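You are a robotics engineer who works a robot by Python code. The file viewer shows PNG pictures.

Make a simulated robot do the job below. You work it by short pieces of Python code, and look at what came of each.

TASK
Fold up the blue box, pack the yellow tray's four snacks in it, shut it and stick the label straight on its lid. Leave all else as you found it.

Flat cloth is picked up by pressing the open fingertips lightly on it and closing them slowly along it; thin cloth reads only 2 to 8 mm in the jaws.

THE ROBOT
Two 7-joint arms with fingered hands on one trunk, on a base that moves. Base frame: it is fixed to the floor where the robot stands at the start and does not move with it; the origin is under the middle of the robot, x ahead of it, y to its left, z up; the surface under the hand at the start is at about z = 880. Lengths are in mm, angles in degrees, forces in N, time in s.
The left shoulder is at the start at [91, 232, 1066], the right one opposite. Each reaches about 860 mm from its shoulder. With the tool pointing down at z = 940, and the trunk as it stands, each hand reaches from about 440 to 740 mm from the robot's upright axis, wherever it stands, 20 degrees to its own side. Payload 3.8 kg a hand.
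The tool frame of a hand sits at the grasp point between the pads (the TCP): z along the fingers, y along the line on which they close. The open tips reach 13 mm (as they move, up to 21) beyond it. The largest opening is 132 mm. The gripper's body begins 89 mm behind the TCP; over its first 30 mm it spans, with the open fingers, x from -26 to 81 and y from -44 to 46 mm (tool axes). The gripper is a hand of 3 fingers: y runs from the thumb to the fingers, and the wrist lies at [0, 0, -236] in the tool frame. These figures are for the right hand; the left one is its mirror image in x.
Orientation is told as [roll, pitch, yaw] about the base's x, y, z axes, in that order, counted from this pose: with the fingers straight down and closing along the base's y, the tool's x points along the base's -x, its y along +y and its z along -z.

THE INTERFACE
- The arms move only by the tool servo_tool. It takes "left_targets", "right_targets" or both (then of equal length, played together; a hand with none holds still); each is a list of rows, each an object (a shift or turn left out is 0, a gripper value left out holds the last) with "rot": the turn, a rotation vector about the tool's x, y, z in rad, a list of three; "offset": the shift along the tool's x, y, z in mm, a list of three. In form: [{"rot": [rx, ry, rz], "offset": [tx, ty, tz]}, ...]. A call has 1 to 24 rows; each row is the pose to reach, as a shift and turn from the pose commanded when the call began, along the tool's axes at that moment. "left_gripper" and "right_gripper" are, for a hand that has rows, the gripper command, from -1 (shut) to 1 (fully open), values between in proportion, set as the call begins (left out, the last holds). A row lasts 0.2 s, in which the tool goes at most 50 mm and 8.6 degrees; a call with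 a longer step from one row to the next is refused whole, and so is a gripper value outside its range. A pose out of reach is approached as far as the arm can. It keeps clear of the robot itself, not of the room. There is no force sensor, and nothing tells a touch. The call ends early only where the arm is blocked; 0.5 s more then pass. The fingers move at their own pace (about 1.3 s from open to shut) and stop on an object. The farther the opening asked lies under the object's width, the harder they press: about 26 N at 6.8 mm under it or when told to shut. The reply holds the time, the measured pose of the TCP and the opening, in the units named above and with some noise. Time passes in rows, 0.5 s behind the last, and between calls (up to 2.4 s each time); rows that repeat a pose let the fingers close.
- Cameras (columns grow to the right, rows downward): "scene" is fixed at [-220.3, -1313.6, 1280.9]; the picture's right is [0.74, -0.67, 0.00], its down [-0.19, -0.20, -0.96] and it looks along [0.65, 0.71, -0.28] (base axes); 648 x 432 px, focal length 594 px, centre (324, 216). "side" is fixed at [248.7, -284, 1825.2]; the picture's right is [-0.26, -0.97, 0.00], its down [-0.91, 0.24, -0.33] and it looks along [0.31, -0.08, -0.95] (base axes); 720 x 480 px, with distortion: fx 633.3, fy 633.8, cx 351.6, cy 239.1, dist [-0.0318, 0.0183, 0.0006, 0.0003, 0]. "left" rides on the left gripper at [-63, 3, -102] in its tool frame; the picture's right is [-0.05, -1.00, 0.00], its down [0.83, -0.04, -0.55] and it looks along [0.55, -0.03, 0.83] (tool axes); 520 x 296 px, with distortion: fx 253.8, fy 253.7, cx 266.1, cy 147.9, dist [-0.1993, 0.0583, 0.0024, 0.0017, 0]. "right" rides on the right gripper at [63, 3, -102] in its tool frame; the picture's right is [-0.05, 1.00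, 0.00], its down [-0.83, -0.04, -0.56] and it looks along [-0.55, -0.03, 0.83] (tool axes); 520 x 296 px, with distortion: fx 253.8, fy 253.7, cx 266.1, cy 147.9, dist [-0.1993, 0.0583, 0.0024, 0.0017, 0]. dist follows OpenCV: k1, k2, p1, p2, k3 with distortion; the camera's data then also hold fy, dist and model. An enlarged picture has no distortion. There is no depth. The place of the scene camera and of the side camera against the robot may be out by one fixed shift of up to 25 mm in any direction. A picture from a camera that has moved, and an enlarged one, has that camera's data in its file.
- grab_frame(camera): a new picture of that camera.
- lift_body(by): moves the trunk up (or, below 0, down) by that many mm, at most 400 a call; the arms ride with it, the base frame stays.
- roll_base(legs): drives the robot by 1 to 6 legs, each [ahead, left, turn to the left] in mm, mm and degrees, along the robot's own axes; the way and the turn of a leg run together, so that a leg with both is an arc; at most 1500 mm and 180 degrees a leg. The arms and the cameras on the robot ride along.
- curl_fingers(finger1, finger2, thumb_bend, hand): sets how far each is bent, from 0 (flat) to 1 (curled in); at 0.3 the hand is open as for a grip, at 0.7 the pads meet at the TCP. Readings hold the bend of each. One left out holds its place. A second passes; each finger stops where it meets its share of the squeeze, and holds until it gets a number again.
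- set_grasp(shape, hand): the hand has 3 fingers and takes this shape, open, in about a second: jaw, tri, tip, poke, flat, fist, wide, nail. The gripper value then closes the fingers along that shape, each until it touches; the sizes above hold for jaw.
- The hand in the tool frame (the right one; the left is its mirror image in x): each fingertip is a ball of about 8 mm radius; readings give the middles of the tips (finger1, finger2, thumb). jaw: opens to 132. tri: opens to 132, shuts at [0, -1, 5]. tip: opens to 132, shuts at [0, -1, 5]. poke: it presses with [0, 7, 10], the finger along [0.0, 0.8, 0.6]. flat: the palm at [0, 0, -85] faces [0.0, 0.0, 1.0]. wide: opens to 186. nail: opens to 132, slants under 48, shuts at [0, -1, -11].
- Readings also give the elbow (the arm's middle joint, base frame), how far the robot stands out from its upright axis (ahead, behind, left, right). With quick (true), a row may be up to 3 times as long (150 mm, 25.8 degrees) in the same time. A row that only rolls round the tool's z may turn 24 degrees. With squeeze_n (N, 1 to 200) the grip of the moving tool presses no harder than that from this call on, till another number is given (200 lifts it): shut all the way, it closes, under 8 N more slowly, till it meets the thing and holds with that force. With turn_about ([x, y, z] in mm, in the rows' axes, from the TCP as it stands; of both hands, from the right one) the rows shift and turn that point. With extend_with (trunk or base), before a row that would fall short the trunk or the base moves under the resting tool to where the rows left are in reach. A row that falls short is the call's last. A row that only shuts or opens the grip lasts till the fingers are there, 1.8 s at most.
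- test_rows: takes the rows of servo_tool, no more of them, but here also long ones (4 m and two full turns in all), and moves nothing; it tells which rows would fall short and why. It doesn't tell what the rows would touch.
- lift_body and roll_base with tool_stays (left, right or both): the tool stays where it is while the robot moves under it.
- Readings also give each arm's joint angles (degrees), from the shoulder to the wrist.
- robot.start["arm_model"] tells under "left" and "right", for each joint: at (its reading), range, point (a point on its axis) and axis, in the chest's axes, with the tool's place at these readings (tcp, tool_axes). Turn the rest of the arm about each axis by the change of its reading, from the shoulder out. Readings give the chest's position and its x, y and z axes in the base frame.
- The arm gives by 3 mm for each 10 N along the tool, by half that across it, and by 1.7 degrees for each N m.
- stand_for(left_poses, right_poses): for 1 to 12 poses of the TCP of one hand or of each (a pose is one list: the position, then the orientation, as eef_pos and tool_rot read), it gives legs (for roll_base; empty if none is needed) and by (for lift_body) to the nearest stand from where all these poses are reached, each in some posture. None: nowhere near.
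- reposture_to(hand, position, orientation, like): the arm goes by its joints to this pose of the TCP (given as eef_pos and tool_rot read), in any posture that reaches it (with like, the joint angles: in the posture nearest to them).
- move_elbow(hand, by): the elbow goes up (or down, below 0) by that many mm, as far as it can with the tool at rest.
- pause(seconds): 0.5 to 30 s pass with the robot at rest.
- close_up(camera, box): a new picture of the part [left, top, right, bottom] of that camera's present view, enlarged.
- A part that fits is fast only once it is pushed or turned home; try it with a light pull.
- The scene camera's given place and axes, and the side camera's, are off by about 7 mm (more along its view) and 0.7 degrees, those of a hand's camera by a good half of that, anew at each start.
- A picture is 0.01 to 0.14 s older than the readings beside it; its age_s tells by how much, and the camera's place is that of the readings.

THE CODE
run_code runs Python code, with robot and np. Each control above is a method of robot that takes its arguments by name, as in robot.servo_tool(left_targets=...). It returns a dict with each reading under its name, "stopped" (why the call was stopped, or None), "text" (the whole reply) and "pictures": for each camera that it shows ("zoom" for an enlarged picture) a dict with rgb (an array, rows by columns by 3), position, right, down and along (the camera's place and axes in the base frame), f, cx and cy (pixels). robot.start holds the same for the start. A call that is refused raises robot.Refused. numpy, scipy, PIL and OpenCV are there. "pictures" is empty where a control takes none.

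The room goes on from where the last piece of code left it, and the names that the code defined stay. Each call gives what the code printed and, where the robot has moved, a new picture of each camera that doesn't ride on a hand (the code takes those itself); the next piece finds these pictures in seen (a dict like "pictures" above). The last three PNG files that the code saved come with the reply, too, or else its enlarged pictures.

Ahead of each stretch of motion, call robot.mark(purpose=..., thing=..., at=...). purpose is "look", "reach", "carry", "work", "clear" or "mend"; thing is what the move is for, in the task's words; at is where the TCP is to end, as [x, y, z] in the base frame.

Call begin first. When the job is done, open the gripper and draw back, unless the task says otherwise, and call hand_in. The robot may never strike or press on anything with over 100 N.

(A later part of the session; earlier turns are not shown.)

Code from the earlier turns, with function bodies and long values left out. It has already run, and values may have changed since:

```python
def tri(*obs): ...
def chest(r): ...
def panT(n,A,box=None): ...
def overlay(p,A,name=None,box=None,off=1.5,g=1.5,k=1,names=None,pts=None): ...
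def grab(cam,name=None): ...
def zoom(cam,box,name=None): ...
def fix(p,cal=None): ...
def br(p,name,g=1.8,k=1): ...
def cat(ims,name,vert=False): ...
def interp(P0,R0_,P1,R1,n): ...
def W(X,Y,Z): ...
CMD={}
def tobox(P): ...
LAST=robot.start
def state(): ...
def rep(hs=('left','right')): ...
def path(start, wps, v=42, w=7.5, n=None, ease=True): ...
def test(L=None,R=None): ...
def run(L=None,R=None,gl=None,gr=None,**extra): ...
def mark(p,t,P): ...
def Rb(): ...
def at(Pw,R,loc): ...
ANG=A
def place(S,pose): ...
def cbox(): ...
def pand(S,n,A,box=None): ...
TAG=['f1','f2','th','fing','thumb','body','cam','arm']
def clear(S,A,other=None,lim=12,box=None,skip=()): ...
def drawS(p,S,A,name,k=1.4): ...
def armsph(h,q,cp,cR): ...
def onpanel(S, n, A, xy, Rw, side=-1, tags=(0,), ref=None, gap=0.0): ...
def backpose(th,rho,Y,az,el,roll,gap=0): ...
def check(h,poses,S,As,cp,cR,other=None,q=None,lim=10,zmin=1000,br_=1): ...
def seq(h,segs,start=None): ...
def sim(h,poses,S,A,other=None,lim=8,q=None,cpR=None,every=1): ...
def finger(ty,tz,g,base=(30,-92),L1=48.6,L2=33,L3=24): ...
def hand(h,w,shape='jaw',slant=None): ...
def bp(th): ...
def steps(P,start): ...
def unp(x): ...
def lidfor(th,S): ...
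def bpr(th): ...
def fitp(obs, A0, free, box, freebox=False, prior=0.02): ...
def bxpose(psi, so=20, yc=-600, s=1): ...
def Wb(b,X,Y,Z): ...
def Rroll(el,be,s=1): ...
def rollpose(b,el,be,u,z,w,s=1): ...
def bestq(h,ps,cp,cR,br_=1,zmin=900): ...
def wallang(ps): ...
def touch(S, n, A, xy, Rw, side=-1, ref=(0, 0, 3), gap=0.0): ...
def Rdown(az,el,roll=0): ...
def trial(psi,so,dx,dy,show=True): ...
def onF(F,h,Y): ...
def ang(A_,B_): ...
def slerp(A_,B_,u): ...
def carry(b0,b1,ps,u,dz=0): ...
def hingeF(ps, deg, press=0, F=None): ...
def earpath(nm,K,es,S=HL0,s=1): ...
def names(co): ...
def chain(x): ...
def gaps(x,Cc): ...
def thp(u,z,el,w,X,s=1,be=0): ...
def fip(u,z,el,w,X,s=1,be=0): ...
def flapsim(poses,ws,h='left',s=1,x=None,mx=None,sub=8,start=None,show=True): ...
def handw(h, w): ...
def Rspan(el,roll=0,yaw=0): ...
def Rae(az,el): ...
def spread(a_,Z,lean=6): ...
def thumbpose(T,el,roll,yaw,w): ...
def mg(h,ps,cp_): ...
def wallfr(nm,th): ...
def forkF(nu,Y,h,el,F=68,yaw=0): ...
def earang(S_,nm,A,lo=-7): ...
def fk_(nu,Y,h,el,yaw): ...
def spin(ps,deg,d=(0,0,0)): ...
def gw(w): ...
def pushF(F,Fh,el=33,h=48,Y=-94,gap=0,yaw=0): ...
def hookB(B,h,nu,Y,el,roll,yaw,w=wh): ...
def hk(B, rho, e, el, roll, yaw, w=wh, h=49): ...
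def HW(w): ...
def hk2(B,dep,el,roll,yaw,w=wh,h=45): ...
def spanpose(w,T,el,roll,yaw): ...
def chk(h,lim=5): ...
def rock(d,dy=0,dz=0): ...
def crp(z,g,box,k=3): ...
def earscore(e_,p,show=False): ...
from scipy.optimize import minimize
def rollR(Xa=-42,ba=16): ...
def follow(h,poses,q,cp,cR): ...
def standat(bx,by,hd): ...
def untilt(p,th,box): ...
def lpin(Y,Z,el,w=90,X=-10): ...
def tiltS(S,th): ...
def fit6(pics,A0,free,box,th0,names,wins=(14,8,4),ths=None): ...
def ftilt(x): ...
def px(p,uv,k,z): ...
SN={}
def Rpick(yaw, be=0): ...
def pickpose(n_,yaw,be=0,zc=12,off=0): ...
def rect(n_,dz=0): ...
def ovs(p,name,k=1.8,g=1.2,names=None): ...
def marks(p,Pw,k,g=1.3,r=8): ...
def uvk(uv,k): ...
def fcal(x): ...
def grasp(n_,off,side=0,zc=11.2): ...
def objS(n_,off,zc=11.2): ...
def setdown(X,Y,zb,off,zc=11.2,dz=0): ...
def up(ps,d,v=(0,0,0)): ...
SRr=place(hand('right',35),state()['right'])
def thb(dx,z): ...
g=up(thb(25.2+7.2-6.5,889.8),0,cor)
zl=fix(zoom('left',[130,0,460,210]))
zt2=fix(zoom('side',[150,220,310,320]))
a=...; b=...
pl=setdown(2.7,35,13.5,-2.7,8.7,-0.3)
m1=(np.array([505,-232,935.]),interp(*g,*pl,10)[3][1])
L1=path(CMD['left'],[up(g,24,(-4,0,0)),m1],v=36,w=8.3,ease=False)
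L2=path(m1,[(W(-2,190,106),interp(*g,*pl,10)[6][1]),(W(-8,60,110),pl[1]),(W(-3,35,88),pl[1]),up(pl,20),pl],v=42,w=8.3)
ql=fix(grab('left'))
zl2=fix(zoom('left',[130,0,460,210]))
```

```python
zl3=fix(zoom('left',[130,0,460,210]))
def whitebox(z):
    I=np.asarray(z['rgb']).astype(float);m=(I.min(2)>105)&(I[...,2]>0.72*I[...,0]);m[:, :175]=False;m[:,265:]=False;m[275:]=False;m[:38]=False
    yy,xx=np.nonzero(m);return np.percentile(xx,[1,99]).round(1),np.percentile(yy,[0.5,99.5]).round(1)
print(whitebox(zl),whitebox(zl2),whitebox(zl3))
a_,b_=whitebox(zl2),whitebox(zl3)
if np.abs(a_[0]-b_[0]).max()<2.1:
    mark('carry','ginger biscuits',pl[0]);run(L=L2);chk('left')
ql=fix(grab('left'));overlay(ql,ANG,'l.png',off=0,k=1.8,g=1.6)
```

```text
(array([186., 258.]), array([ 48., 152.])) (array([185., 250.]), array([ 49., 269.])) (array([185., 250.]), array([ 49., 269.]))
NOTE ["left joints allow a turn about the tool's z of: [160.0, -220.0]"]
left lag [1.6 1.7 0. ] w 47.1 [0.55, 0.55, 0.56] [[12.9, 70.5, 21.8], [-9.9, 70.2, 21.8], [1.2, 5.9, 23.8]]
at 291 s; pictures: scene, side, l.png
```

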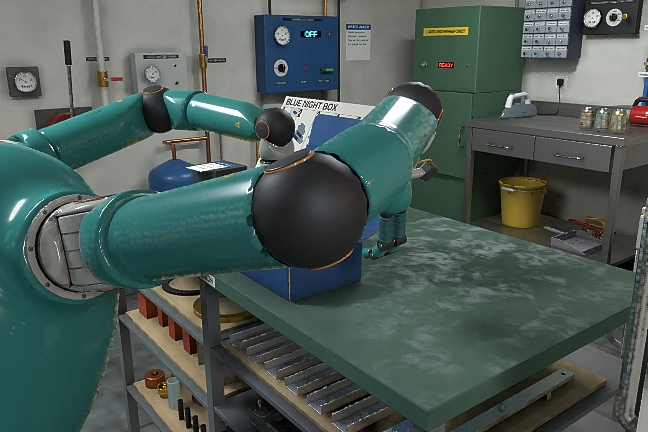

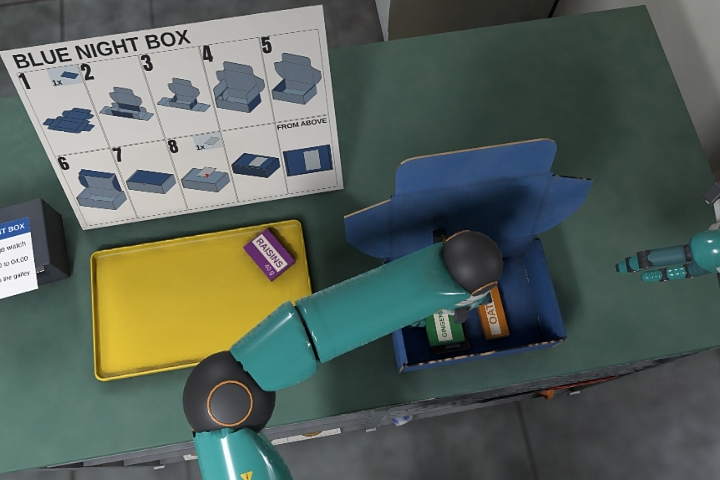

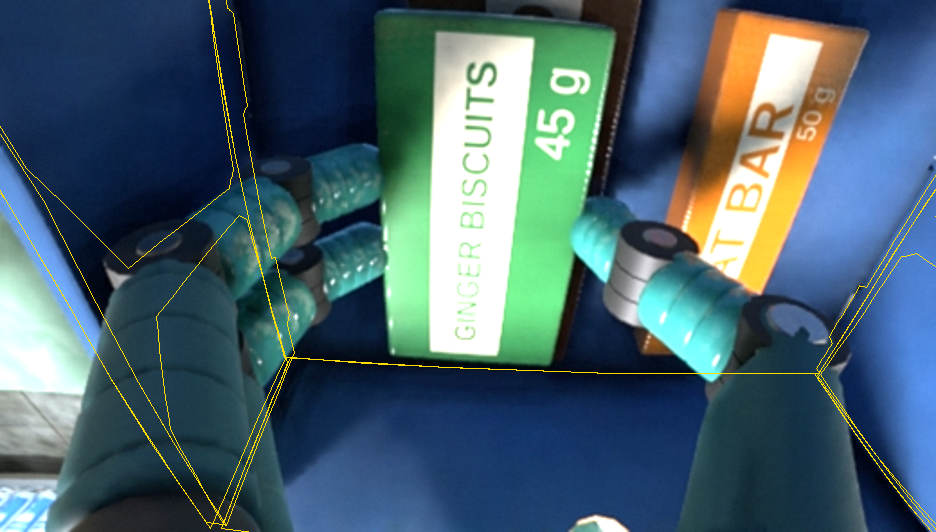

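```python
ZT=883.6;g=grasp('rai',0,0,8.7)
Lc=[CMD['left']]+path(CMD['left'],[up(pl,22),(W(-8,30,108),pl[1]),(W(-8,150,112),interp(*pl,*g,4)[0][1]),(W(45,245,88),interp(*pl,*g,4)[2][1]),up(g,42),up(g,16),g],v=42,w=8)
q=sim('left',Lc[:-2],hand('left',58),ANG,other=SRr,lim=14,every=6);q=sim('left',Lc[-1:],hand('left',58),ANG,lim=25,q=q);r=test(L=Lc)
mark('reach','raisins',g[0]);run(L=Lc,gl=58);ok=chk('left',4.5);print(state()['left_w'])
ql=fix(grab('left'));im=ovs(ql,None,k=1.6,names=['rai'])
if ok: run(L=[g],gl=0,squeeze_n=14);chk('left');print(state()['left_w'])
ql=fix(grab('left'));cat([im,ovs(ql,None,k=1.6,names=['rai'])],'l.png',vert=True)
zs=fix(zoom('side',[370,230,590,390]));overlay(zs,ANG,'zs.png',off=0,g=1.5,k=1.4)
```

```text
l 0 [ 0. 35. 27.] [132  36 -85  89 -73  85 -15]  floor:f1 8.5, lid:cam 8.3, sL:fing 9.6, iL:fing 8.3, table:f1 11.5
l 1 [ 0. 35. 48.] [134  36 -84  88 -72  87 -15]  lid:cam 13.7
l 6 [  4. 172. 107.] [136  58 -83  97 -67  93 -15]  
l 10 [115. 274.  66.] [129  56 -88  71 -73  92 -24]  
l 0 [133. 281.  18.] [125  54 -89  67 -75  88 -25]  table:f1 2.9, table:fing 10.5, tray:th -8.6, tray:thumb -9.2
13 rows: every row is in reach
left fingertips at the last pose, as now bent (base frame): [[578.0, -219.0, 892.0], [556.0, -230.0, 892.0], [594.0, -282.0, 893.0]]
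NOTE ["left joints allow a turn about the tool's z of: [140.0, -200.0]"]
left lag [1.3 0.5 1.7] w 57.8 [0.52, 0.52, 0.53] [[125.8, 320.2, 15.1], [105.7, 307.3, 15.0], [153.5, 249.5, 16.0]]
[[ 577.5 -215.   894.1]
 [ 556.2 -225.8  894. ]
 [ 597.8 -288.2  895. ]]
NOTE ["left joints allow a turn about the tool's z of: [140.0, -200.0]"]
left lag [1.  0.6 1.8] w 44.8 [0.55, 0.55, 0.58] [[128.1, 317.1, 15.4], [106.6, 303.9, 14.9], [149.7, 256.0, 14.4]]
[[ 579.5 -218.3  894.4]
 [ 556.7 -229.3  893.9]
 [ 594.7 -281.3  893.4]]
at 296 s; pictures: scene, side, l.png, zs.png
```

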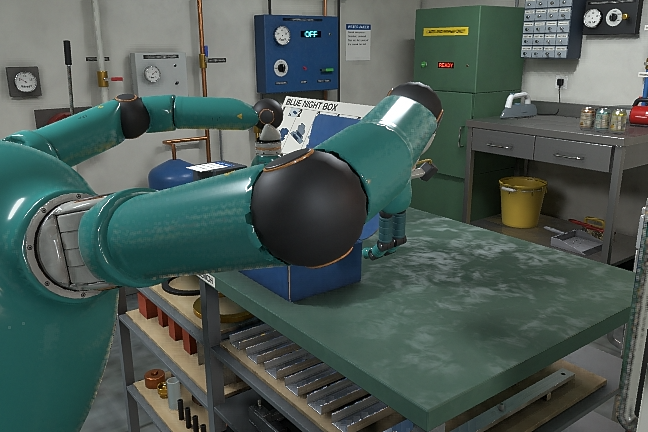

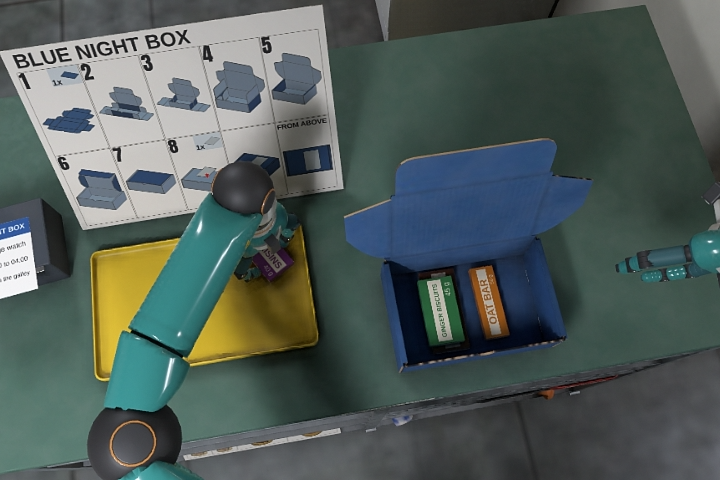

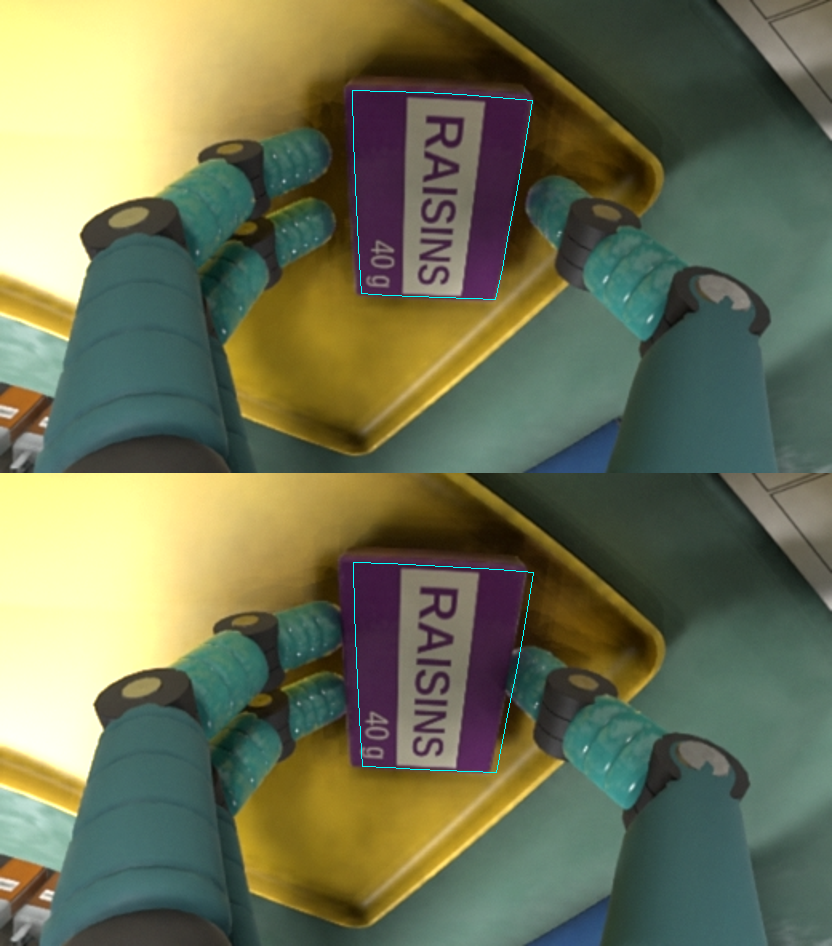

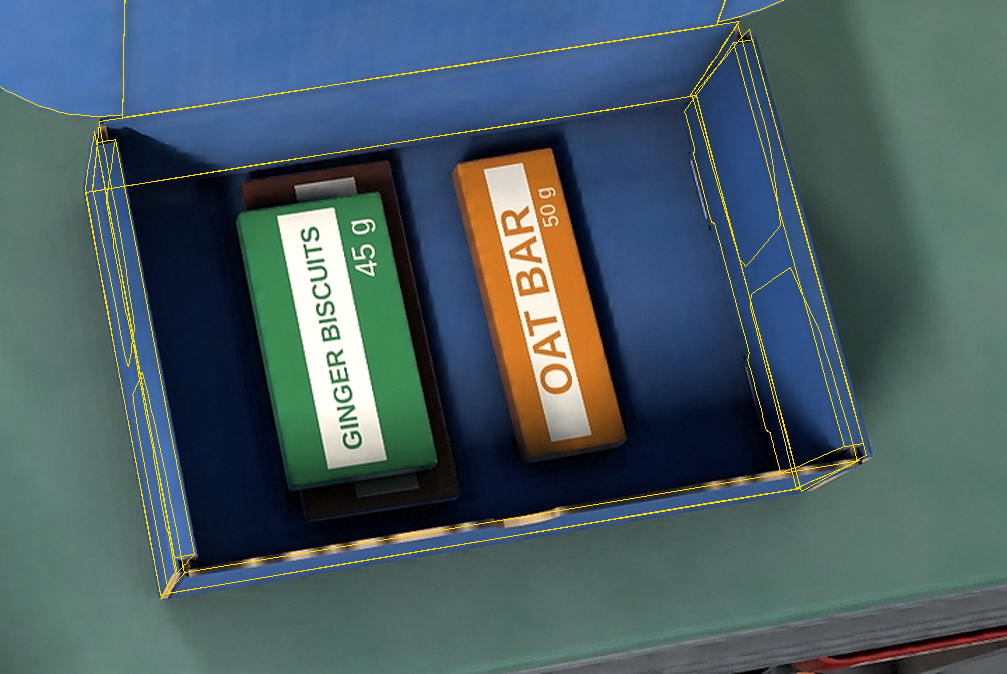

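```python
pl=setdown(0,35,26.3,0,10.4,-0.6)
Lb=path(CMD['left'],[up(g,30),(W(45,245,88),interp(*pl,*g,4)[2][1]),(W(-8,150,112),interp(*pl,*g,4)[0][1]),(W(-8,45,110),pl[1]),(W(-3,35,88),pl[1]),up(pl,18),pl],v=42,w=8)
q=sim('left',Lb[1:],np.vstack([hand('left',52),objS('rai',0,10.4)]),ANG,other=SRr,lim=10,every=20)
mark('carry','raisins',pl[0]);run(L=Lb);chk('left')
ql=fix(grab('left'));overlay(ql,ANG,'l.png',off=0,k=1.8,g=1.6)
```

```text
l 0 [110. 272.  59.] [129  57 -88  74 -73  91 -23]  
l 10 [ 0. 35. 41.] [134  36 -84  89 -72  86 -15]  
NOTE ["left joints allow a turn about the tool's z of: [160.0, -220.0]"]
left lag [0.3 1.3 2. ] w 44.0 [0.56, 0.56, 0.58] [[12.7, 67.7, 37.4], [-11.4, 67.7, 37.6], [0.0, 7.6, 38.2]]
at 299 s; pictures: scene, side, l.png
```

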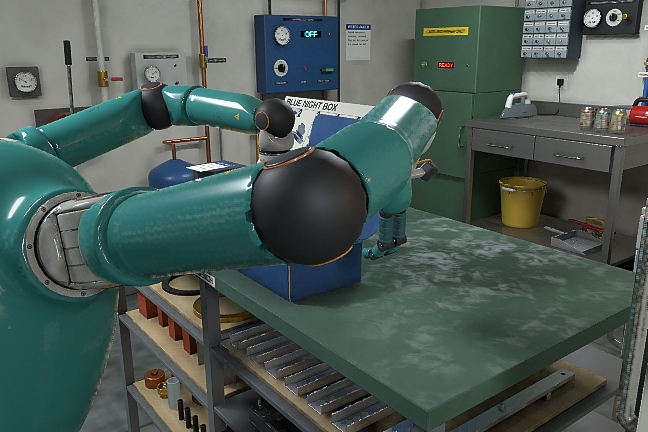

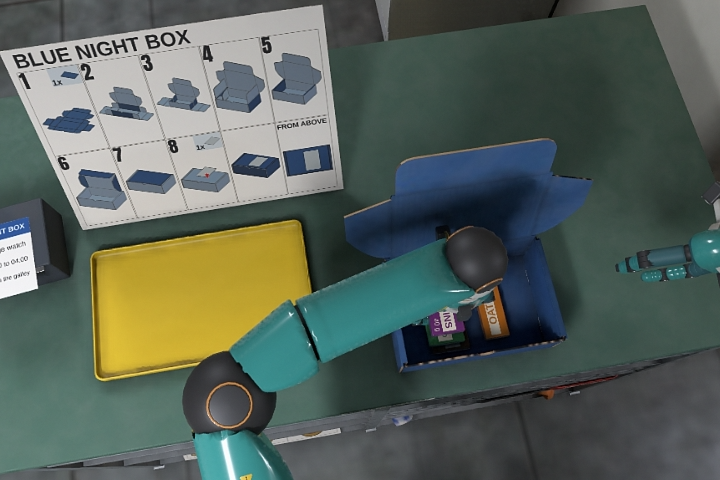

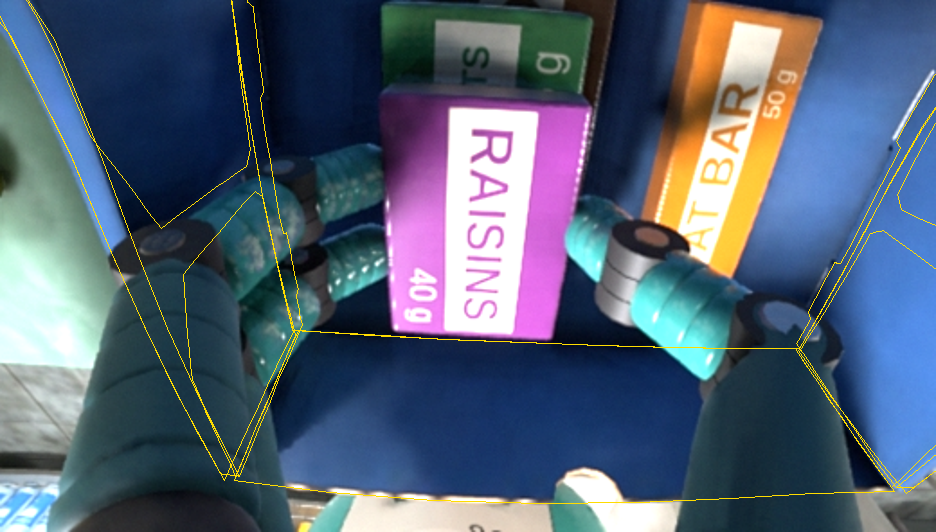

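```python
HL0=hand('left',0);HR0=hand('right',0)
def lidA(de,lam,B=None,tau=None):
    B=np.interp(lam,[92,105],[90,86.2]) if B is None else B
    return {**ANG,'B':B,'lid':180-lam-B,'dL':de,'dR':de,**({} if tau is None else {'tuck':tau})}
def dust(h,de,lam,s_,t_,az,el,roll,gap=0):
    sg=-1 if h=='right' else 1;A_=lidA(de,lam);n_='dR' if h=='right' else 'dL';R,t=panT(n_,A_,cbox())
    Pc=t+R@np.array([145+s_,sg*(105+t_),-(9.3+gap)])
    Rw=Rdown(az if h=='right' else -az,el,roll if h=='right' else -roll)
    return at(Pc,Rw,(-12 if h=='right' else 12,8,5)),A_
def dscore(de,lam,s_,t_,p,show=False):
    ps,A_=dust('right',de,lam,s_,t_,*p);S_=place(HR0,ps)
    d={n:pand(S_,n,A_).min() for n in('lid','tuck','B','oR','sR','F')};dd=pand(S_,'dR',A_);lk=dd[S_[:,4]!=1].min()
    R,t=panT('dR',A_,cbox());na=np.degrees(np.arccos(R[:,2]@ps[1][:,2]))
    if show: print((de,lam),np.round(p),tobox(ps[0]).round(),{k:round(float(v)) for k,v in d.items()},'links %.1f tip %.1f normal %.0f'%(lk,dd[S_[:,4]==1].min(),na))
    return min(min(d.values()),12)+3*min(lk,2.0)+0.3*min(na,52)
KD=[]
for de,lam,p0 in((0,105,(100,20,0)),(15,84,(92,22,0)),(35,81,(78,24,0)),(65,84,(58,26,0)),(96,85,(40,28,0)),(96,50,(40,34,0))):
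    p0=np.array(p0,float)
    s=minimize(lambda p:-dscore(de,lam,68,50,p)+0.004*np.sum((p-p0)**2),p0,method='Nelder-Mead',options=dict(maxfev=120,initial_simplex=np.vstack([p0,p0+6*np.eye(3)])))
    dscore(de,lam,68,50,s.x,True)
```

```text
(0, 105) [112.  16.  -0.] [ 117. -153.  145.] {'lid': 33, 'tuck': 61, 'B': 70, 'oR': 70, 'sR': 71, 'F': 188} links 2.0 tip -0.0 normal 74
(15, 84) [100.  24.  -5.] [  74. -155.  150.] {'lid': 32, 'tuck': 60, 'B': 70, 'oR': 67, 'sR': 67, 'F': 152} links 2.0 tip -0.0 normal 65
(35, 81) [82. 24. -2.] [  54. -154.  146.] {'lid': 31, 'tuck': 60, 'B': 67, 'oR': 62, 'sR': 62, 'F': 131} links 2.0 tip -0.0 normal 62
(65, 84) [58. 26.  0.] [  35. -142.  145.] {'lid': 29, 'tuck': 55, 'B': 66, 'oR': 57, 'sR': 56, 'F': 103} links 2.5 tip -0.0 normal 59
(96, 85) [39. 29. -0.] [  25. -119.  145.] {'lid': 27, 'tuck': 47, 'B': 66, 'oR': 49, 'sR': 48, 'F': 74} links 2.4 tip -0.0 normal 52
(96, 50) [37. 40.  4.] [  -1. -119.  101.] {'lid': 9, 'tuck': 26, 'B': 63, 'oR': 10, 'sR': 9, 'F': 34} links 2.0 tip -0.0 normal 62
at 299 s; pictures: none, as the robot has not moved
```

```python
KD=np.array([(0,105,101,20,0),(8,93,98,22,-2),(15,84,95,23,-3),(25,79,89,24,-3),(35,81,81,24,-2),(50,84,70,25,-1),(65,84,58,26,0),(80,85,48,28,0),(96,85,39,29,0),(96,68,38,34,2),(96,51,37,40,4)],float)
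DP={h:[dust(h,k[0],k[1],68,50,*k[2:]) for k in KD] for h in('left','right')}
pre={h:dust(h,0,105,68,50,*KD[0,2:],gap=14)[0] for h in DP}
side_={h:(pre[h][0]+Rb()@np.array([-18,(1 if h=='left' else -1)*52,0.]),pre[h][1]) for h in DP}
u1=(W(-10,38,108),pl[1]);m_=(W(10,170,135),interp(*pl,*pre['left'],2)[0][1])
Lx=path(CMD['left'],[u1],n=3,ease=False);Lx2=path(u1,[m_,side_['left'],pre['left']],v=40,w=8)
Rx=path(CMD['right'],[side_['right'],pre['right']],n=len(Lx2))
q=sim('left',Lx+Lx2,[hand('left',56)]*3+[hand('left',max(0,56-8*i)) for i in range(len(Lx2))],ANG,lim=12,every=4)
ql_=sim('left',[p for p,_ in DP['left']],HL0,[a for _,a in DP['left']],lim=8,q=q)
q=sim('right',Rx,[hand('right',max(0,35-6*i)) for i in range(len(Rx))],ANG,lim=12,every=4)
qr_=sim('right',[p for p,_ in DP['right']],HR0,[a for _,a in DP['right']],lim=8,q=q)
r=test(L=(Lx+Lx2)[1::2]+[p for p,_ in DP['left']],R=([CMD['right']]*3+Rx)[1::2]+[p for p,_ in DP['right']])
```

```text
l 0 [-3. 36. 63.] [135  36 -83  88 -71  88 -15]  
l 4 [ -4.  80. 117.] [133  50 -77  94 -65  86 -22]  
l 8 [ 26. 176. 136.] [115  70 -64  90 -47  79 -53]  
l 12 [113. 206. 141.] [106  56 -60  50 -27  92 -83]  
l 13 [125. 172. 141.] [108  52 -61  48 -27  90 -82]  dL:f2 9.4, dL:thumb 11.6
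l 14 [131. 155. 141.] [109  49 -62  46 -27  89 -82]  
l 0 [117. 155. 145.] [108  53 -62  53 -27  86 -80]  dL:f2 0.0, dL:thumb -0.4
l 1 [ 92. 156. 150.] [106  61 -61  69 -28  77 -77]  dL:f2 0.0, dL:fing 1.2
l 2 [ 75. 156. 150.] [104  66 -60  79 -29  70 -74]  dL:f2 0.0, dL:fing 1.4
l 3 [ 60. 156. 147.] [102  72 -60  90 -31  60 -68]  dL:f2 0.0, dL:fing 1.7
l 4 [ 54. 154. 146.] [101  77 -60 100 -34  49 -60]  dL:f2 -0.0, dL:fing 1.9
l 5 [ 46. 149. 146.] [105  83 -65 112 -44  34 -42]  dL:f2 -0.0, dL:fing 2.3
l 6 [ 35. 142. 145.] [118  88 -80 124 -74  21  -3]  dL:f2 0.0, dL:fing 2.5
l 7 [ 29. 131. 146.] [ 120   86  -79  132 -110   29   41]  dL:f2 -0.0, dL:fing 3.0
l 8 [ 25. 119. 145.] [ 116   80  -69  136 -124   46   61]  dL:f2 -0.0, dL:thumb 3.2
l 9 [  9. 119. 126.] [ 113   77  -66  138 -120   53   62]  dL:f2 0.0, dL:thumb 2.4
l 10 [ -0. 119. 102.] [ 112   74  -65  138 -117   59   63]  dL:f2 -0.0, dL:thumb 1.7
r 0 [   3. -220.  128.] [113 112 -72 111 -46  71 -58]  
r 4 [  55. -213.  135.] [102 101 -67  89 -28  77 -78]  
r 8 [ 107. -207.  141.] [ 98  83 -64  60 -17  94 -89]  
r 10 [ 127. -167.  141.] [ 99  77 -64  58 -18  92 -87]  dR:f2 9.9, dR:thumb 11.0
r 11 [ 131. -155.  141.] [100  76 -63  58 -19  91 -86]  
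r 0 [ 117. -155.  145.] [ 99  79 -62  63 -18  89 -85]  dR:f2 0.0, dR:thumb -0.4
r 1 [  92. -156.  150.] [ 96  86 -61  76 -18  81 -84]  dR:f2 -0.0, dR:fing 1.2
r 2 [  75. -156.  150.] [ 93  92 -59  84 -17  75 -84]  dR:f2 0.0, dR:fing 1.4
r 3 [  60. -156.  147.] [ 89  99 -58  94 -16  66 -82]  dR:f2 0.0, dR:fing 1.7
r 4 [  54. -154.  146.] [ 86 105 -58 103 -13  54 -79]  dR:f2 -0.0, dR:fing 1.9
r 5 [  46. -149.  146.] [ 85 113 -57 115 -14  39 -72]  dR:f2 0.0, dR:fing 2.3
r 6 [  35. -142.  145.] [ 80 120 -53 127 -22  22 -55]  dR:f2 -0.0, dR:fing 2.5
r 7 [  29. -131.  146.] [ 59 127 -31 135 -41   9 -25]  dR:f2 -0.0, dR:fing 3.0
r 8 [  25. -119.  145.] [ 41 144 -16 141 -36  -7 -15]  dR:f2 -0.0, dR:thumb 3.2
r 9 [   9. -119.  126.] [ 39 146 -15 143 -27  -6 -18] ERR 3 dR:f2 0.0, dR:thumb 2.4
r 10 [  -0. -119.  102.] [ 35 146 -12 143 -17  -4 -22] ERR 10 dR:f2 0.0, dR:thumb 1.7
18 rows: every row is in reach
left fingertips at the last pose, as now bent (base frame): [[427.0, -384.0, 954.0], [411.0, -403.0, 955.0], [449.0, -416.0, 1000.0]]
right fingertips at the last pose, as now bent (base frame): [[403.0, -654.0, 958.0], [391.0, -633.0, 960.0], [426.0, -630.0, 999.0]]
at 299 s; pictures: scene, side
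```

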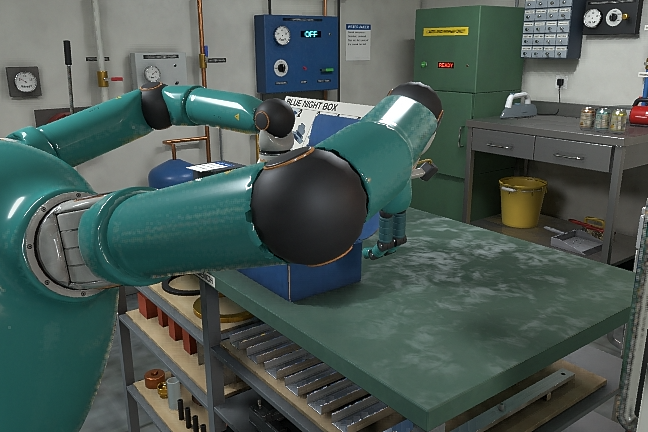

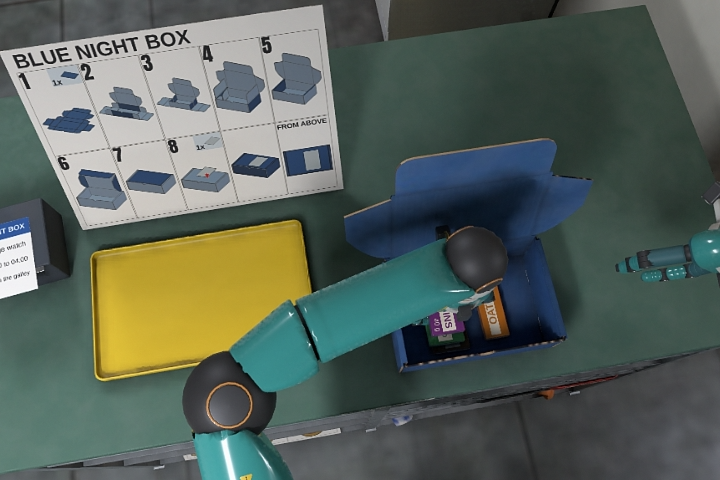

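```python
for de,lam,p0 in((50,84,(76,30,10)),(65,84,(69,36,18)),(80,85,(63,41,25)),(96,85,(58,45,30)),(96,68,(58,47,30)),(96,51,(58,50,30))):
    p0=np.array(p0,float)
    for sg in(1,-1):
        p1=p0*[1,1,sg]
        s=minimize(lambda p:-dscore(de,lam,68,50,p)+np.sum((p-p1)**2*[0.02,0.01,0.001]),p1,method='Nelder-Mead',options=dict(maxfev=120,initial_simplex=np.vstack([p1,p1+6*np.eye(3)])))
        dscore(de,lam,68,50,s.x,True)
```

```text
(50, 84) [76. 30. 10.] [  47. -149.  144.] {'lid': 29, 'tuck': 56, 'B': 63, 'oR': 59, 'sR': 59, 'F': 120} links 2.3 tip 0.0 normal 57
(50, 84) [ 76.  30. -10.] [  45. -146.  148.] {'lid': 28, 'tuck': 52, 'B': 68, 'oR': 60, 'sR': 59, 'F': 123} links 2.4 tip 0.0 normal 57
(65, 84) [69. 36. 18.] [  38. -141.  142.] {'lid': 27, 'tuck': 50, 'B': 61, 'oR': 54, 'sR': 53, 'F': 106} links 2.6 tip -0.0 normal 54
(65, 84) [68. 35. -2.] [  37. -138.  146.] {'lid': 26, 'tuck': 46, 'B': 64, 'oR': 56, 'sR': 55, 'F': 109} links 2.0 tip -0.0 normal 54
(80, 85) [63. 41. 25.] [  32. -131.  141.] {'lid': 24, 'tuck': 43, 'B': 61, 'oR': 49, 'sR': 48, 'F': 97} links 3.1 tip -0.0 normal 52
(80, 85) [61. 39. 10.] [  32. -129.  144.] {'lid': 24, 'tuck': 40, 'B': 62, 'oR': 53, 'sR': 52, 'F': 98} links 2.0 tip -0.0 normal 52
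(96, 85) [58. 46. 30.] [  28. -119.  140.] {'lid': 18, 'tuck': 33, 'B': 61, 'oR': 46, 'sR': 44, 'F': 90} links 2.5 tip -0.0 normal 52
(96, 85) [ 56.  59. -40.] [  26. -104.  147.] {'lid': 18, 'tuck': 29, 'B': 68, 'oR': 53, 'sR': 51, 'F': 105} links -3.3 tip -0.0 normal 63
(96, 68) [58. 47. 30.] [  12. -119.  121.] {'lid': 12, 'tuck': 34, 'B': 61, 'oR': 27, 'sR': 26, 'F': 66} links 2.2 tip 0.0 normal 54
(96, 68) [ 55.  59. -40.] [  10. -104.  128.] {'lid': 18, 'tuck': 19, 'B': 61, 'oR': 34, 'sR': 32, 'F': 81} links -3.1 tip 0.0 normal 65
(96, 51) [54. 61. 39.] [   1. -120.   97.] {'lid': 9, 'tuck': 33, 'B': 58, 'oR': 9, 'sR': 9, 'F': 47} links 2.1 tip 0.0 normal 69
(96, 51) [ 52.  51. -47.] [  -2. -104.  106.] {'lid': 10, 'tuck': 11, 'B': 59, 'oR': 13, 'sR': 10, 'F': 62} links -3.4 tip 0.0 normal 62
at 299 s; pictures: none, as the robot has not moved
```

```python
import inspect
S=rep()
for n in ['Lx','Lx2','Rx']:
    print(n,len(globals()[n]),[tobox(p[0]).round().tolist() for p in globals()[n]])
for h in('left','right'):
    print(h,'pre',tobox(pre[h][0]).round(),'side',tobox(side_[h][0]).round())
print(TAG)
```

```text
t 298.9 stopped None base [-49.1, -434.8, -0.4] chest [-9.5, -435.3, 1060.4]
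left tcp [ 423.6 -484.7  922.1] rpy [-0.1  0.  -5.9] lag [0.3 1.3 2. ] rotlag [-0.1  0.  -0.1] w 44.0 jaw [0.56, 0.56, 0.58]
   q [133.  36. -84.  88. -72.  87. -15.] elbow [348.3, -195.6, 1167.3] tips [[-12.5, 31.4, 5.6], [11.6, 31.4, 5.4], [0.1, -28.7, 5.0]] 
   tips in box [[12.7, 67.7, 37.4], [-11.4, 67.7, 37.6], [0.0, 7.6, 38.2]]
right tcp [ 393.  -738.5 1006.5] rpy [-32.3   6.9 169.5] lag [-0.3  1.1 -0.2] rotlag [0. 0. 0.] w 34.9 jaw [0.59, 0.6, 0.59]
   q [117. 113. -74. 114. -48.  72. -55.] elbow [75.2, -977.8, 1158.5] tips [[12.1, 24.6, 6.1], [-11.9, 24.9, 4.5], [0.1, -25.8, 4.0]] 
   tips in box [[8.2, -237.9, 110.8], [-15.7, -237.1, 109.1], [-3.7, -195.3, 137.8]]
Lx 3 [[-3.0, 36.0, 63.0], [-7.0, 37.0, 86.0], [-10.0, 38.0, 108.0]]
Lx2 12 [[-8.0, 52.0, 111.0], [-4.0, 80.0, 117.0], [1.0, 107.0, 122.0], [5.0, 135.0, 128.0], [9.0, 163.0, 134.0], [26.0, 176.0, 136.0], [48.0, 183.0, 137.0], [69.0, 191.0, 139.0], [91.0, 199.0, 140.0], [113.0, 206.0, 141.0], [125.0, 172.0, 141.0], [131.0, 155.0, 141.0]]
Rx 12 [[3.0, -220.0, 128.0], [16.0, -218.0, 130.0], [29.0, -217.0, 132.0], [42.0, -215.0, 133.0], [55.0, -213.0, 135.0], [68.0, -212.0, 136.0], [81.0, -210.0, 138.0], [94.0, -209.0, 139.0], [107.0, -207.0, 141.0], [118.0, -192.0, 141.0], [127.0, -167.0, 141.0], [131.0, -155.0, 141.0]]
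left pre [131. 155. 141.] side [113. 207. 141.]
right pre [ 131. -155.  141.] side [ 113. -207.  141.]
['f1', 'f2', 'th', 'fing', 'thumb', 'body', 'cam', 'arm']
at 299 s; pictures: none, as the robot has not moved
```

```python
zs=fix(zoom('side',[330,130,690,420]));zc=fix(zoom('scene',[250,130,520,310]))
print(zs['rgb'].shape,zc['rgb'].shape)
overlay(zs,ANG,'a.png',k=2,off=0,g=1.2)
overlay(zc,ANG,'b.png',k=2,off=0,g=1.2)
a=grab('scene');b=grab('side');cat([br(a,None,1.1),br(b,None,1.1)],'c.png')
```

```text
(482, 720, 3) (432, 648, 3)
Traceback (most recent call last):
  File "code221", line 3, in <module>
    overlay(zs,ANG,'a.png',k=2,off=0,g=1.2)
    ~~~~~~~^^^^^^^^^^^^^^^^^^^^^^^^^^^^^^^^
  File "code11", line 68, in overlay
    uv=(proj(p,Q)+0.5)*k-0.5; d.line([tuple(x) for x in uv],fill=(255,220,0),width=1)
        ~~~~^^^^^
  File "code5", line 17, in proj
    K,D=KD(p); P=np.atleast_2d(np.array(P,float))
        ~~^^^
TypeError: 'numpy.ndarray' object is not callable
at 299 s; pictures: 819_zoom.png, 820_zoom.png
```

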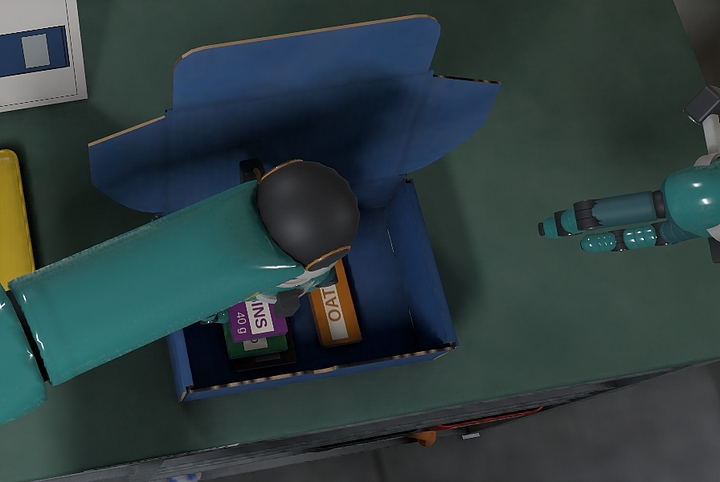

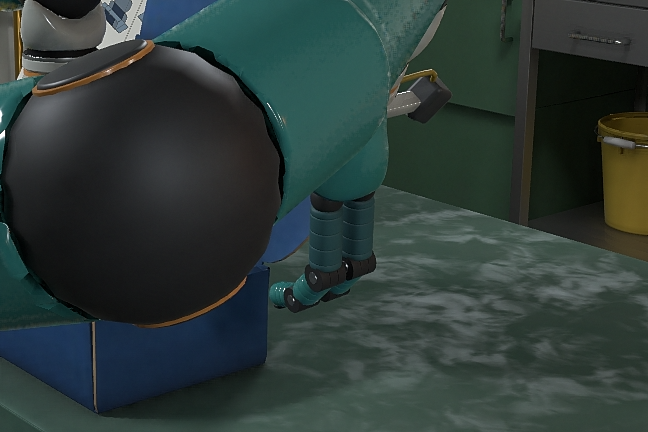

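```python
def KD(p):
    f=p['f']; fy=p.get('fy',f)
    K=np.array([[f,0,p['cx']],[0,fy,p['cy']],[0,0,1.]])
    D=np.array(p.get('dist',[0,0,0,0,0]),float)
    return K,D
overlay(zs,ANG,'a.png',k=2,off=0,g=1.4)
a=grab('scene');b=grab('side');cat([br(a,None,1.1),br(b,None,1.1)],'c.png')
pL=fix(grab('left'));pR=fix(grab('right'))
cat([overlay(pL,ANG,None,k=2,off=0,g=1.4),overlay(pR,ANG,None,k=2,off=0,g=1.4)],'b.png',True)
```

```text
at 299 s; pictures: a.png, c.png, b.png
```

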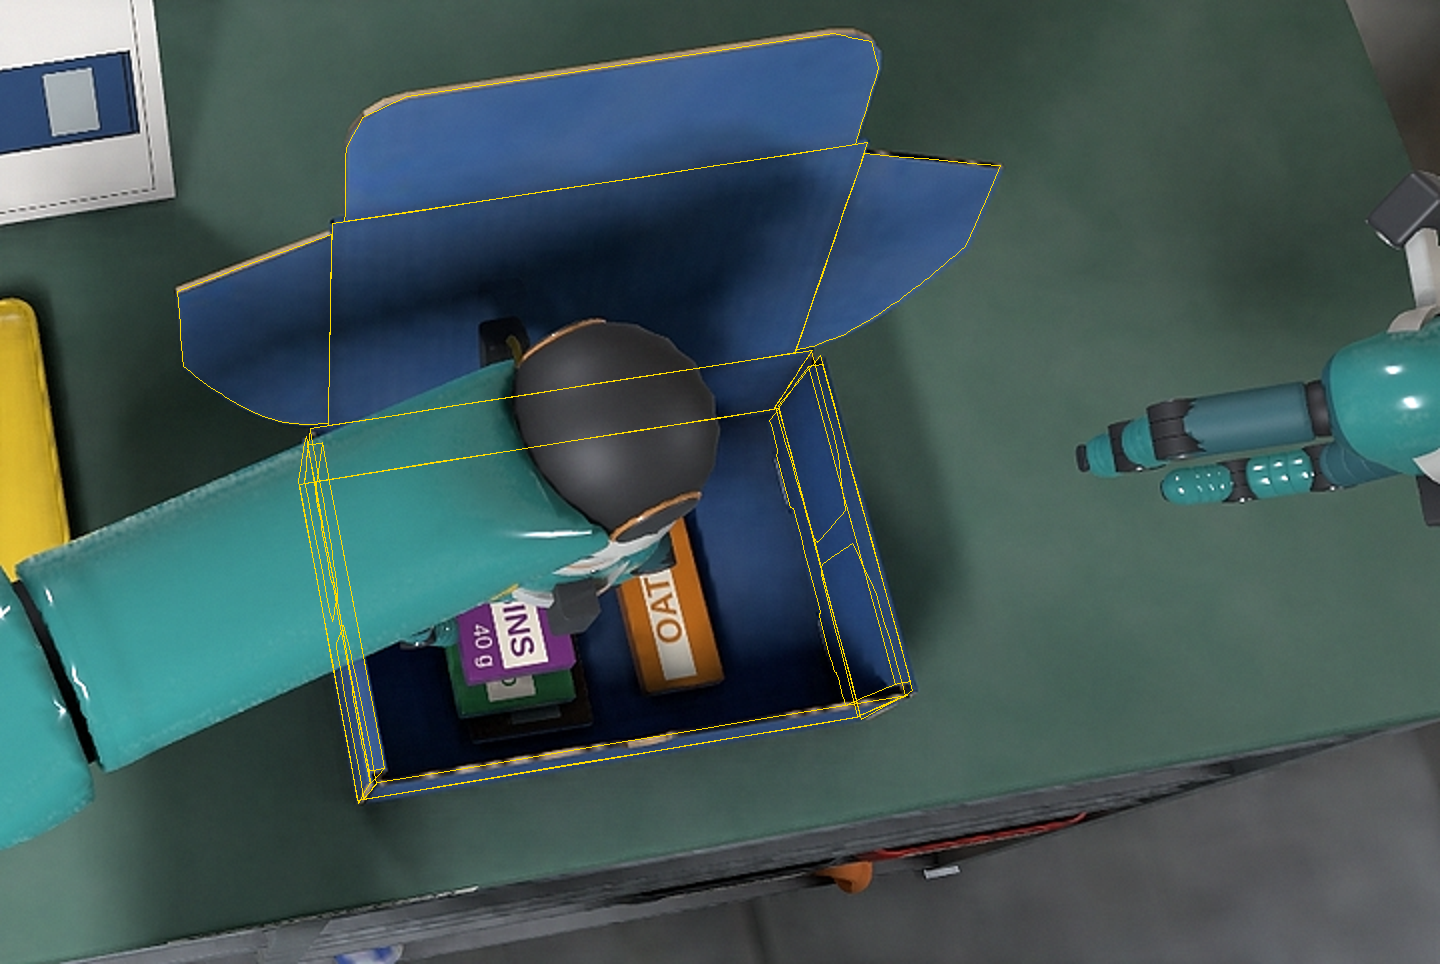

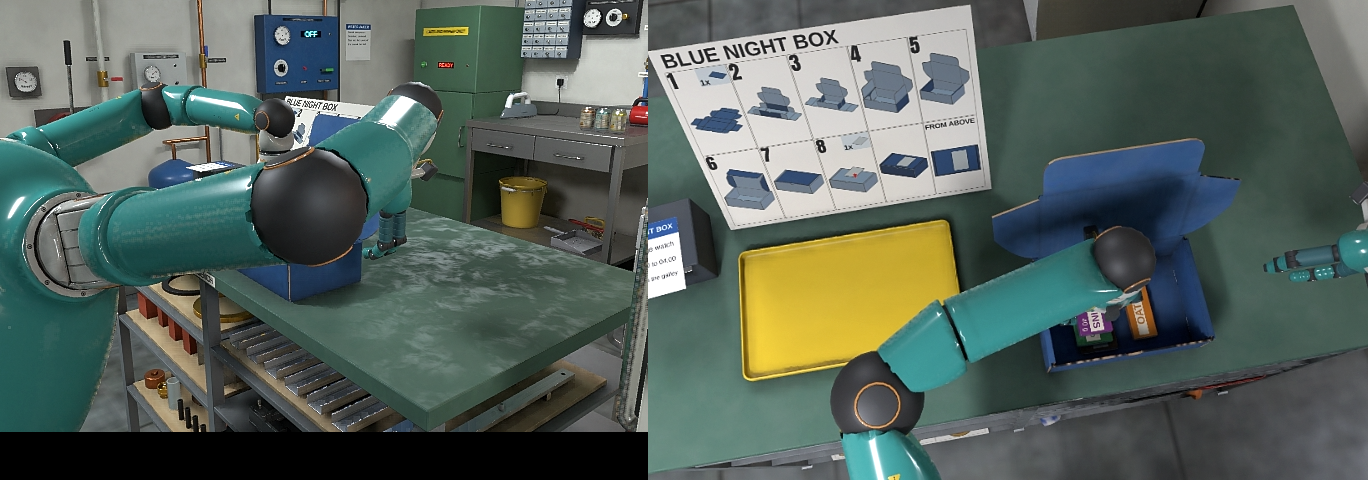

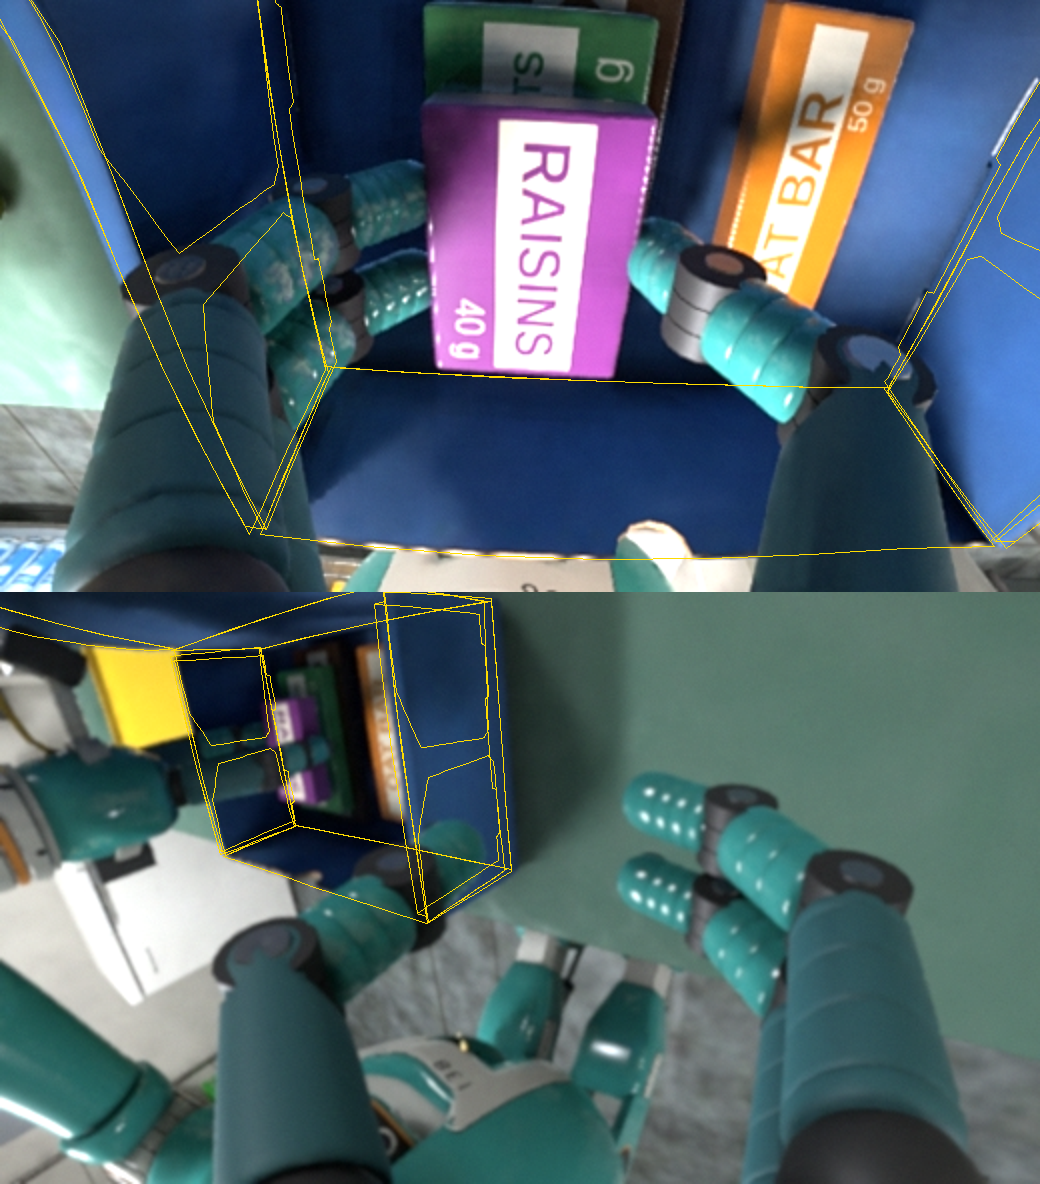

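```python
z1=zoom('side',[60,115,220,230]);z2=zoom('side',[200,100,360,215])
cat([br(z1,None,1.1),br(z2,None,1.1)],'a.png')
KEY=np.array([(0,105,101,20,0),(8,93,98,22,-2),(15,84,95,23,-3),(25,79,89,24,-3),(35,81,82,26,2),(50,84,76,30,10),(65,84,69,36,18),(80,85,63,41,25),(96,85,58,46,30),(96,68,57,50,32),(96,51,54,61,39)],float)
for k in KEY: dscore(k[0],k[1],68,50,k[2:],True)
cp,cR=chest(LAST)
for h,pp in(('right',Rx),('left',Lx+Lx2)):
    q=np.array(LAST[h+'_joint angles'],float)
    ps=list(pp)+[dust(h,k[0],k[1],68,50,*k[2:])[0] for k in KEY]
    for (q,e,el),p_ in list(zip(follow(h,ps,q,cp,cR),ps))[len(pp)-2:]: print(h,tobox(p_[0]).round(),q.round().astype(int),round(e,1),el.round())
```

```text
(np.float64(0.0), np.float64(105.0)) [101.  20.   0.] [ 117. -155.  145.] {'lid': 35, 'tuck': 61, 'B': 70, 'oR': 70, 'sR': 71, 'F': 188} links -0.4 tip 0.0 normal 85
(np.float64(8.0), np.float64(93.0)) [98. 22. -2.] [  92. -156.  150.] {'lid': 34, 'tuck': 61, 'B': 70, 'oR': 68, 'sR': 68, 'F': 167} links 1.2 tip -0.0 normal 76
(np.float64(15.0), np.float64(84.0)) [95. 23. -3.] [  75. -156.  150.] {'lid': 33, 'tuck': 62, 'B': 70, 'oR': 67, 'sR': 67, 'F': 152} links 1.4 tip 0.0 normal 69
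(np.float64(25.0), np.float64(79.0)) [89. 24. -3.] [  60. -156.  147.] {'lid': 32, 'tuck': 61, 'B': 67, 'oR': 64, 'sR': 63, 'F': 138} links 1.7 tip 0.0 normal 64
(np.float64(35.0), np.float64(81.0)) [82. 26.  2.] [  55. -154.  145.] {'lid': 31, 'tuck': 60, 'B': 66, 'oR': 62, 'sR': 62, 'F': 131} links 1.8 tip -0.0 normal 62
(np.float64(50.0), np.float64(84.0)) [76. 30. 10.] [  47. -149.  144.] {'lid': 29, 'tuck': 56, 'B': 63, 'oR': 59, 'sR': 59, 'F': 120} links 2.3 tip 0.0 normal 57
(np.float64(65.0), np.float64(84.0)) [69. 36. 18.] [  38. -141.  142.] {'lid': 27, 'tuck': 50, 'B': 61, 'oR': 54, 'sR': 53, 'F': 106} links 2.6 tip -0.0 normal 54
(np.float64(80.0), np.float64(85.0)) [63. 41. 25.] [  32. -131.  141.] {'lid': 24, 'tuck': 43, 'B': 61, 'oR': 49, 'sR': 48, 'F': 97} links 3.1 tip -0.0 normal 52
(np.float64(96.0), np.float64(85.0)) [58. 46. 30.] [  28. -119.  140.] {'lid': 18, 'tuck': 33, 'B': 61, 'oR': 46, 'sR': 44, 'F': 91} links 2.4 tip -0.0 normal 52
(np.float64(96.0), np.float64(68.0)) [57. 50. 32.] [  12. -119.  121.] {'lid': 12, 'tuck': 34, 'B': 62, 'oR': 27, 'sR': 26, 'F': 67} links 2.9 tip 0.0 normal 57
(np.float64(96.0), np.float64(51.0)) [54. 61. 39.] [   1. -120.   97.] {'lid': 9, 'tuck': 32, 'B': 58, 'oR': 9, 'sR': 9, 'F': 47} links 2.1 tip 0.0 normal 69
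right [ 127. -167.  141.] [ 99  77 -62  58 -19  92 -87] 0.0 [ 251. -913. 1080.]
right [ 131. -155.  141.] [100  76 -62  58 -19  91 -86] 0.0 [ 256. -908. 1079.]
right [ 117. -155.  145.] [ 98  79 -62  63 -18  89 -85] 0.0 [ 243. -919. 1082.]
right [  92. -156.  150.] [ 95  86 -60  76 -18  81 -84] 0.0 [ 208. -943. 1094.]
right [  75. -156.  150.] [ 92  92 -58  84 -17  75 -83] 0.0 [ 182. -957. 1103.]
right [  60. -156.  147.] [ 88  99 -57  94 -16  66 -82] 0.0 [ 148. -970. 1117.]
right [  55. -154.  145.] [ 87 104 -57 102 -17  56 -72] 0.0 [ 122. -975. 1133.]
right [  47. -149.  144.] [ 88 108 -56 109 -23  49 -54] 0.0 [ 104. -976. 1145.]
right [  38. -141.  142.] [ 90 110 -54 117 -37  45 -27] 0.0 [  93. -976. 1154.]
right [  32. -131.  141.] [ 91 109 -50 122 -52  46   1] 0.0 [  97. -975. 1154.]
right [  28. -119.  140.] [ 94 105 -47 125 -65  52  25] 0.0 [ 117. -972. 1147.]
right [  12. -119.  121.] [ 94 105 -46 128 -68  54  32] 0.0 [ 118. -973. 1147.]
right [   1. -120.   97.] [ 98  97 -47 128 -75  69  50] 0.0 [ 157. -963. 1133.]
left [125. 172. 141.] [108  52 -62  48 -27  90 -82] 0.0 [ 337.  -77. 1068.]
left [131. 155. 141.] [109  49 -63  46 -27  89 -82] 0.0 [ 343.  -91. 1069.]
left [117. 155. 145.] [108  53 -62  53 -26  86 -81] 0.0 [ 335.  -72. 1069.]
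left [ 92. 156. 150.] [106  61 -61  69 -27  77 -77] 0.0 [ 314.  -32. 1074.]
left [ 75. 156. 150.] [104  66 -60  79 -29  70 -74] 0.0 [ 297.   -7. 1076.]
left [ 60. 156. 147.] [102  72 -60  90 -31  60 -68] 0.0 [ 275.   19. 1081.]
left [ 55. 154. 145.] [103  76 -62  98 -35  51 -55] 0.0 [ 258.   35. 1094.]
left [ 47. 149. 144.] [108  80 -66 106 -42  45 -35] 0.0 [ 248.   41. 1114.]
left [ 38. 141. 142.] [116  81 -72 112 -56  42  -7] 0.0 [ 243.   39. 1138.]
left [ 32. 131. 141.] [121  80 -74 116 -69  44  19] 0.0 [ 249.   30. 1152.]
left [ 28. 119. 140.] [123  76 -73 117 -77  50  39] 0.0 [ 264.   13. 1159.]
left [ 12. 119. 121.] [121  75 -71 120 -81  55  46] 0.0 [ 269.   10. 1152.]
left [  1. 120.  97.] [123  69 -71 118 -82  66  60] 0.0 [ 290.  -17. 1155.]
at 299 s; pictures: a.png
```

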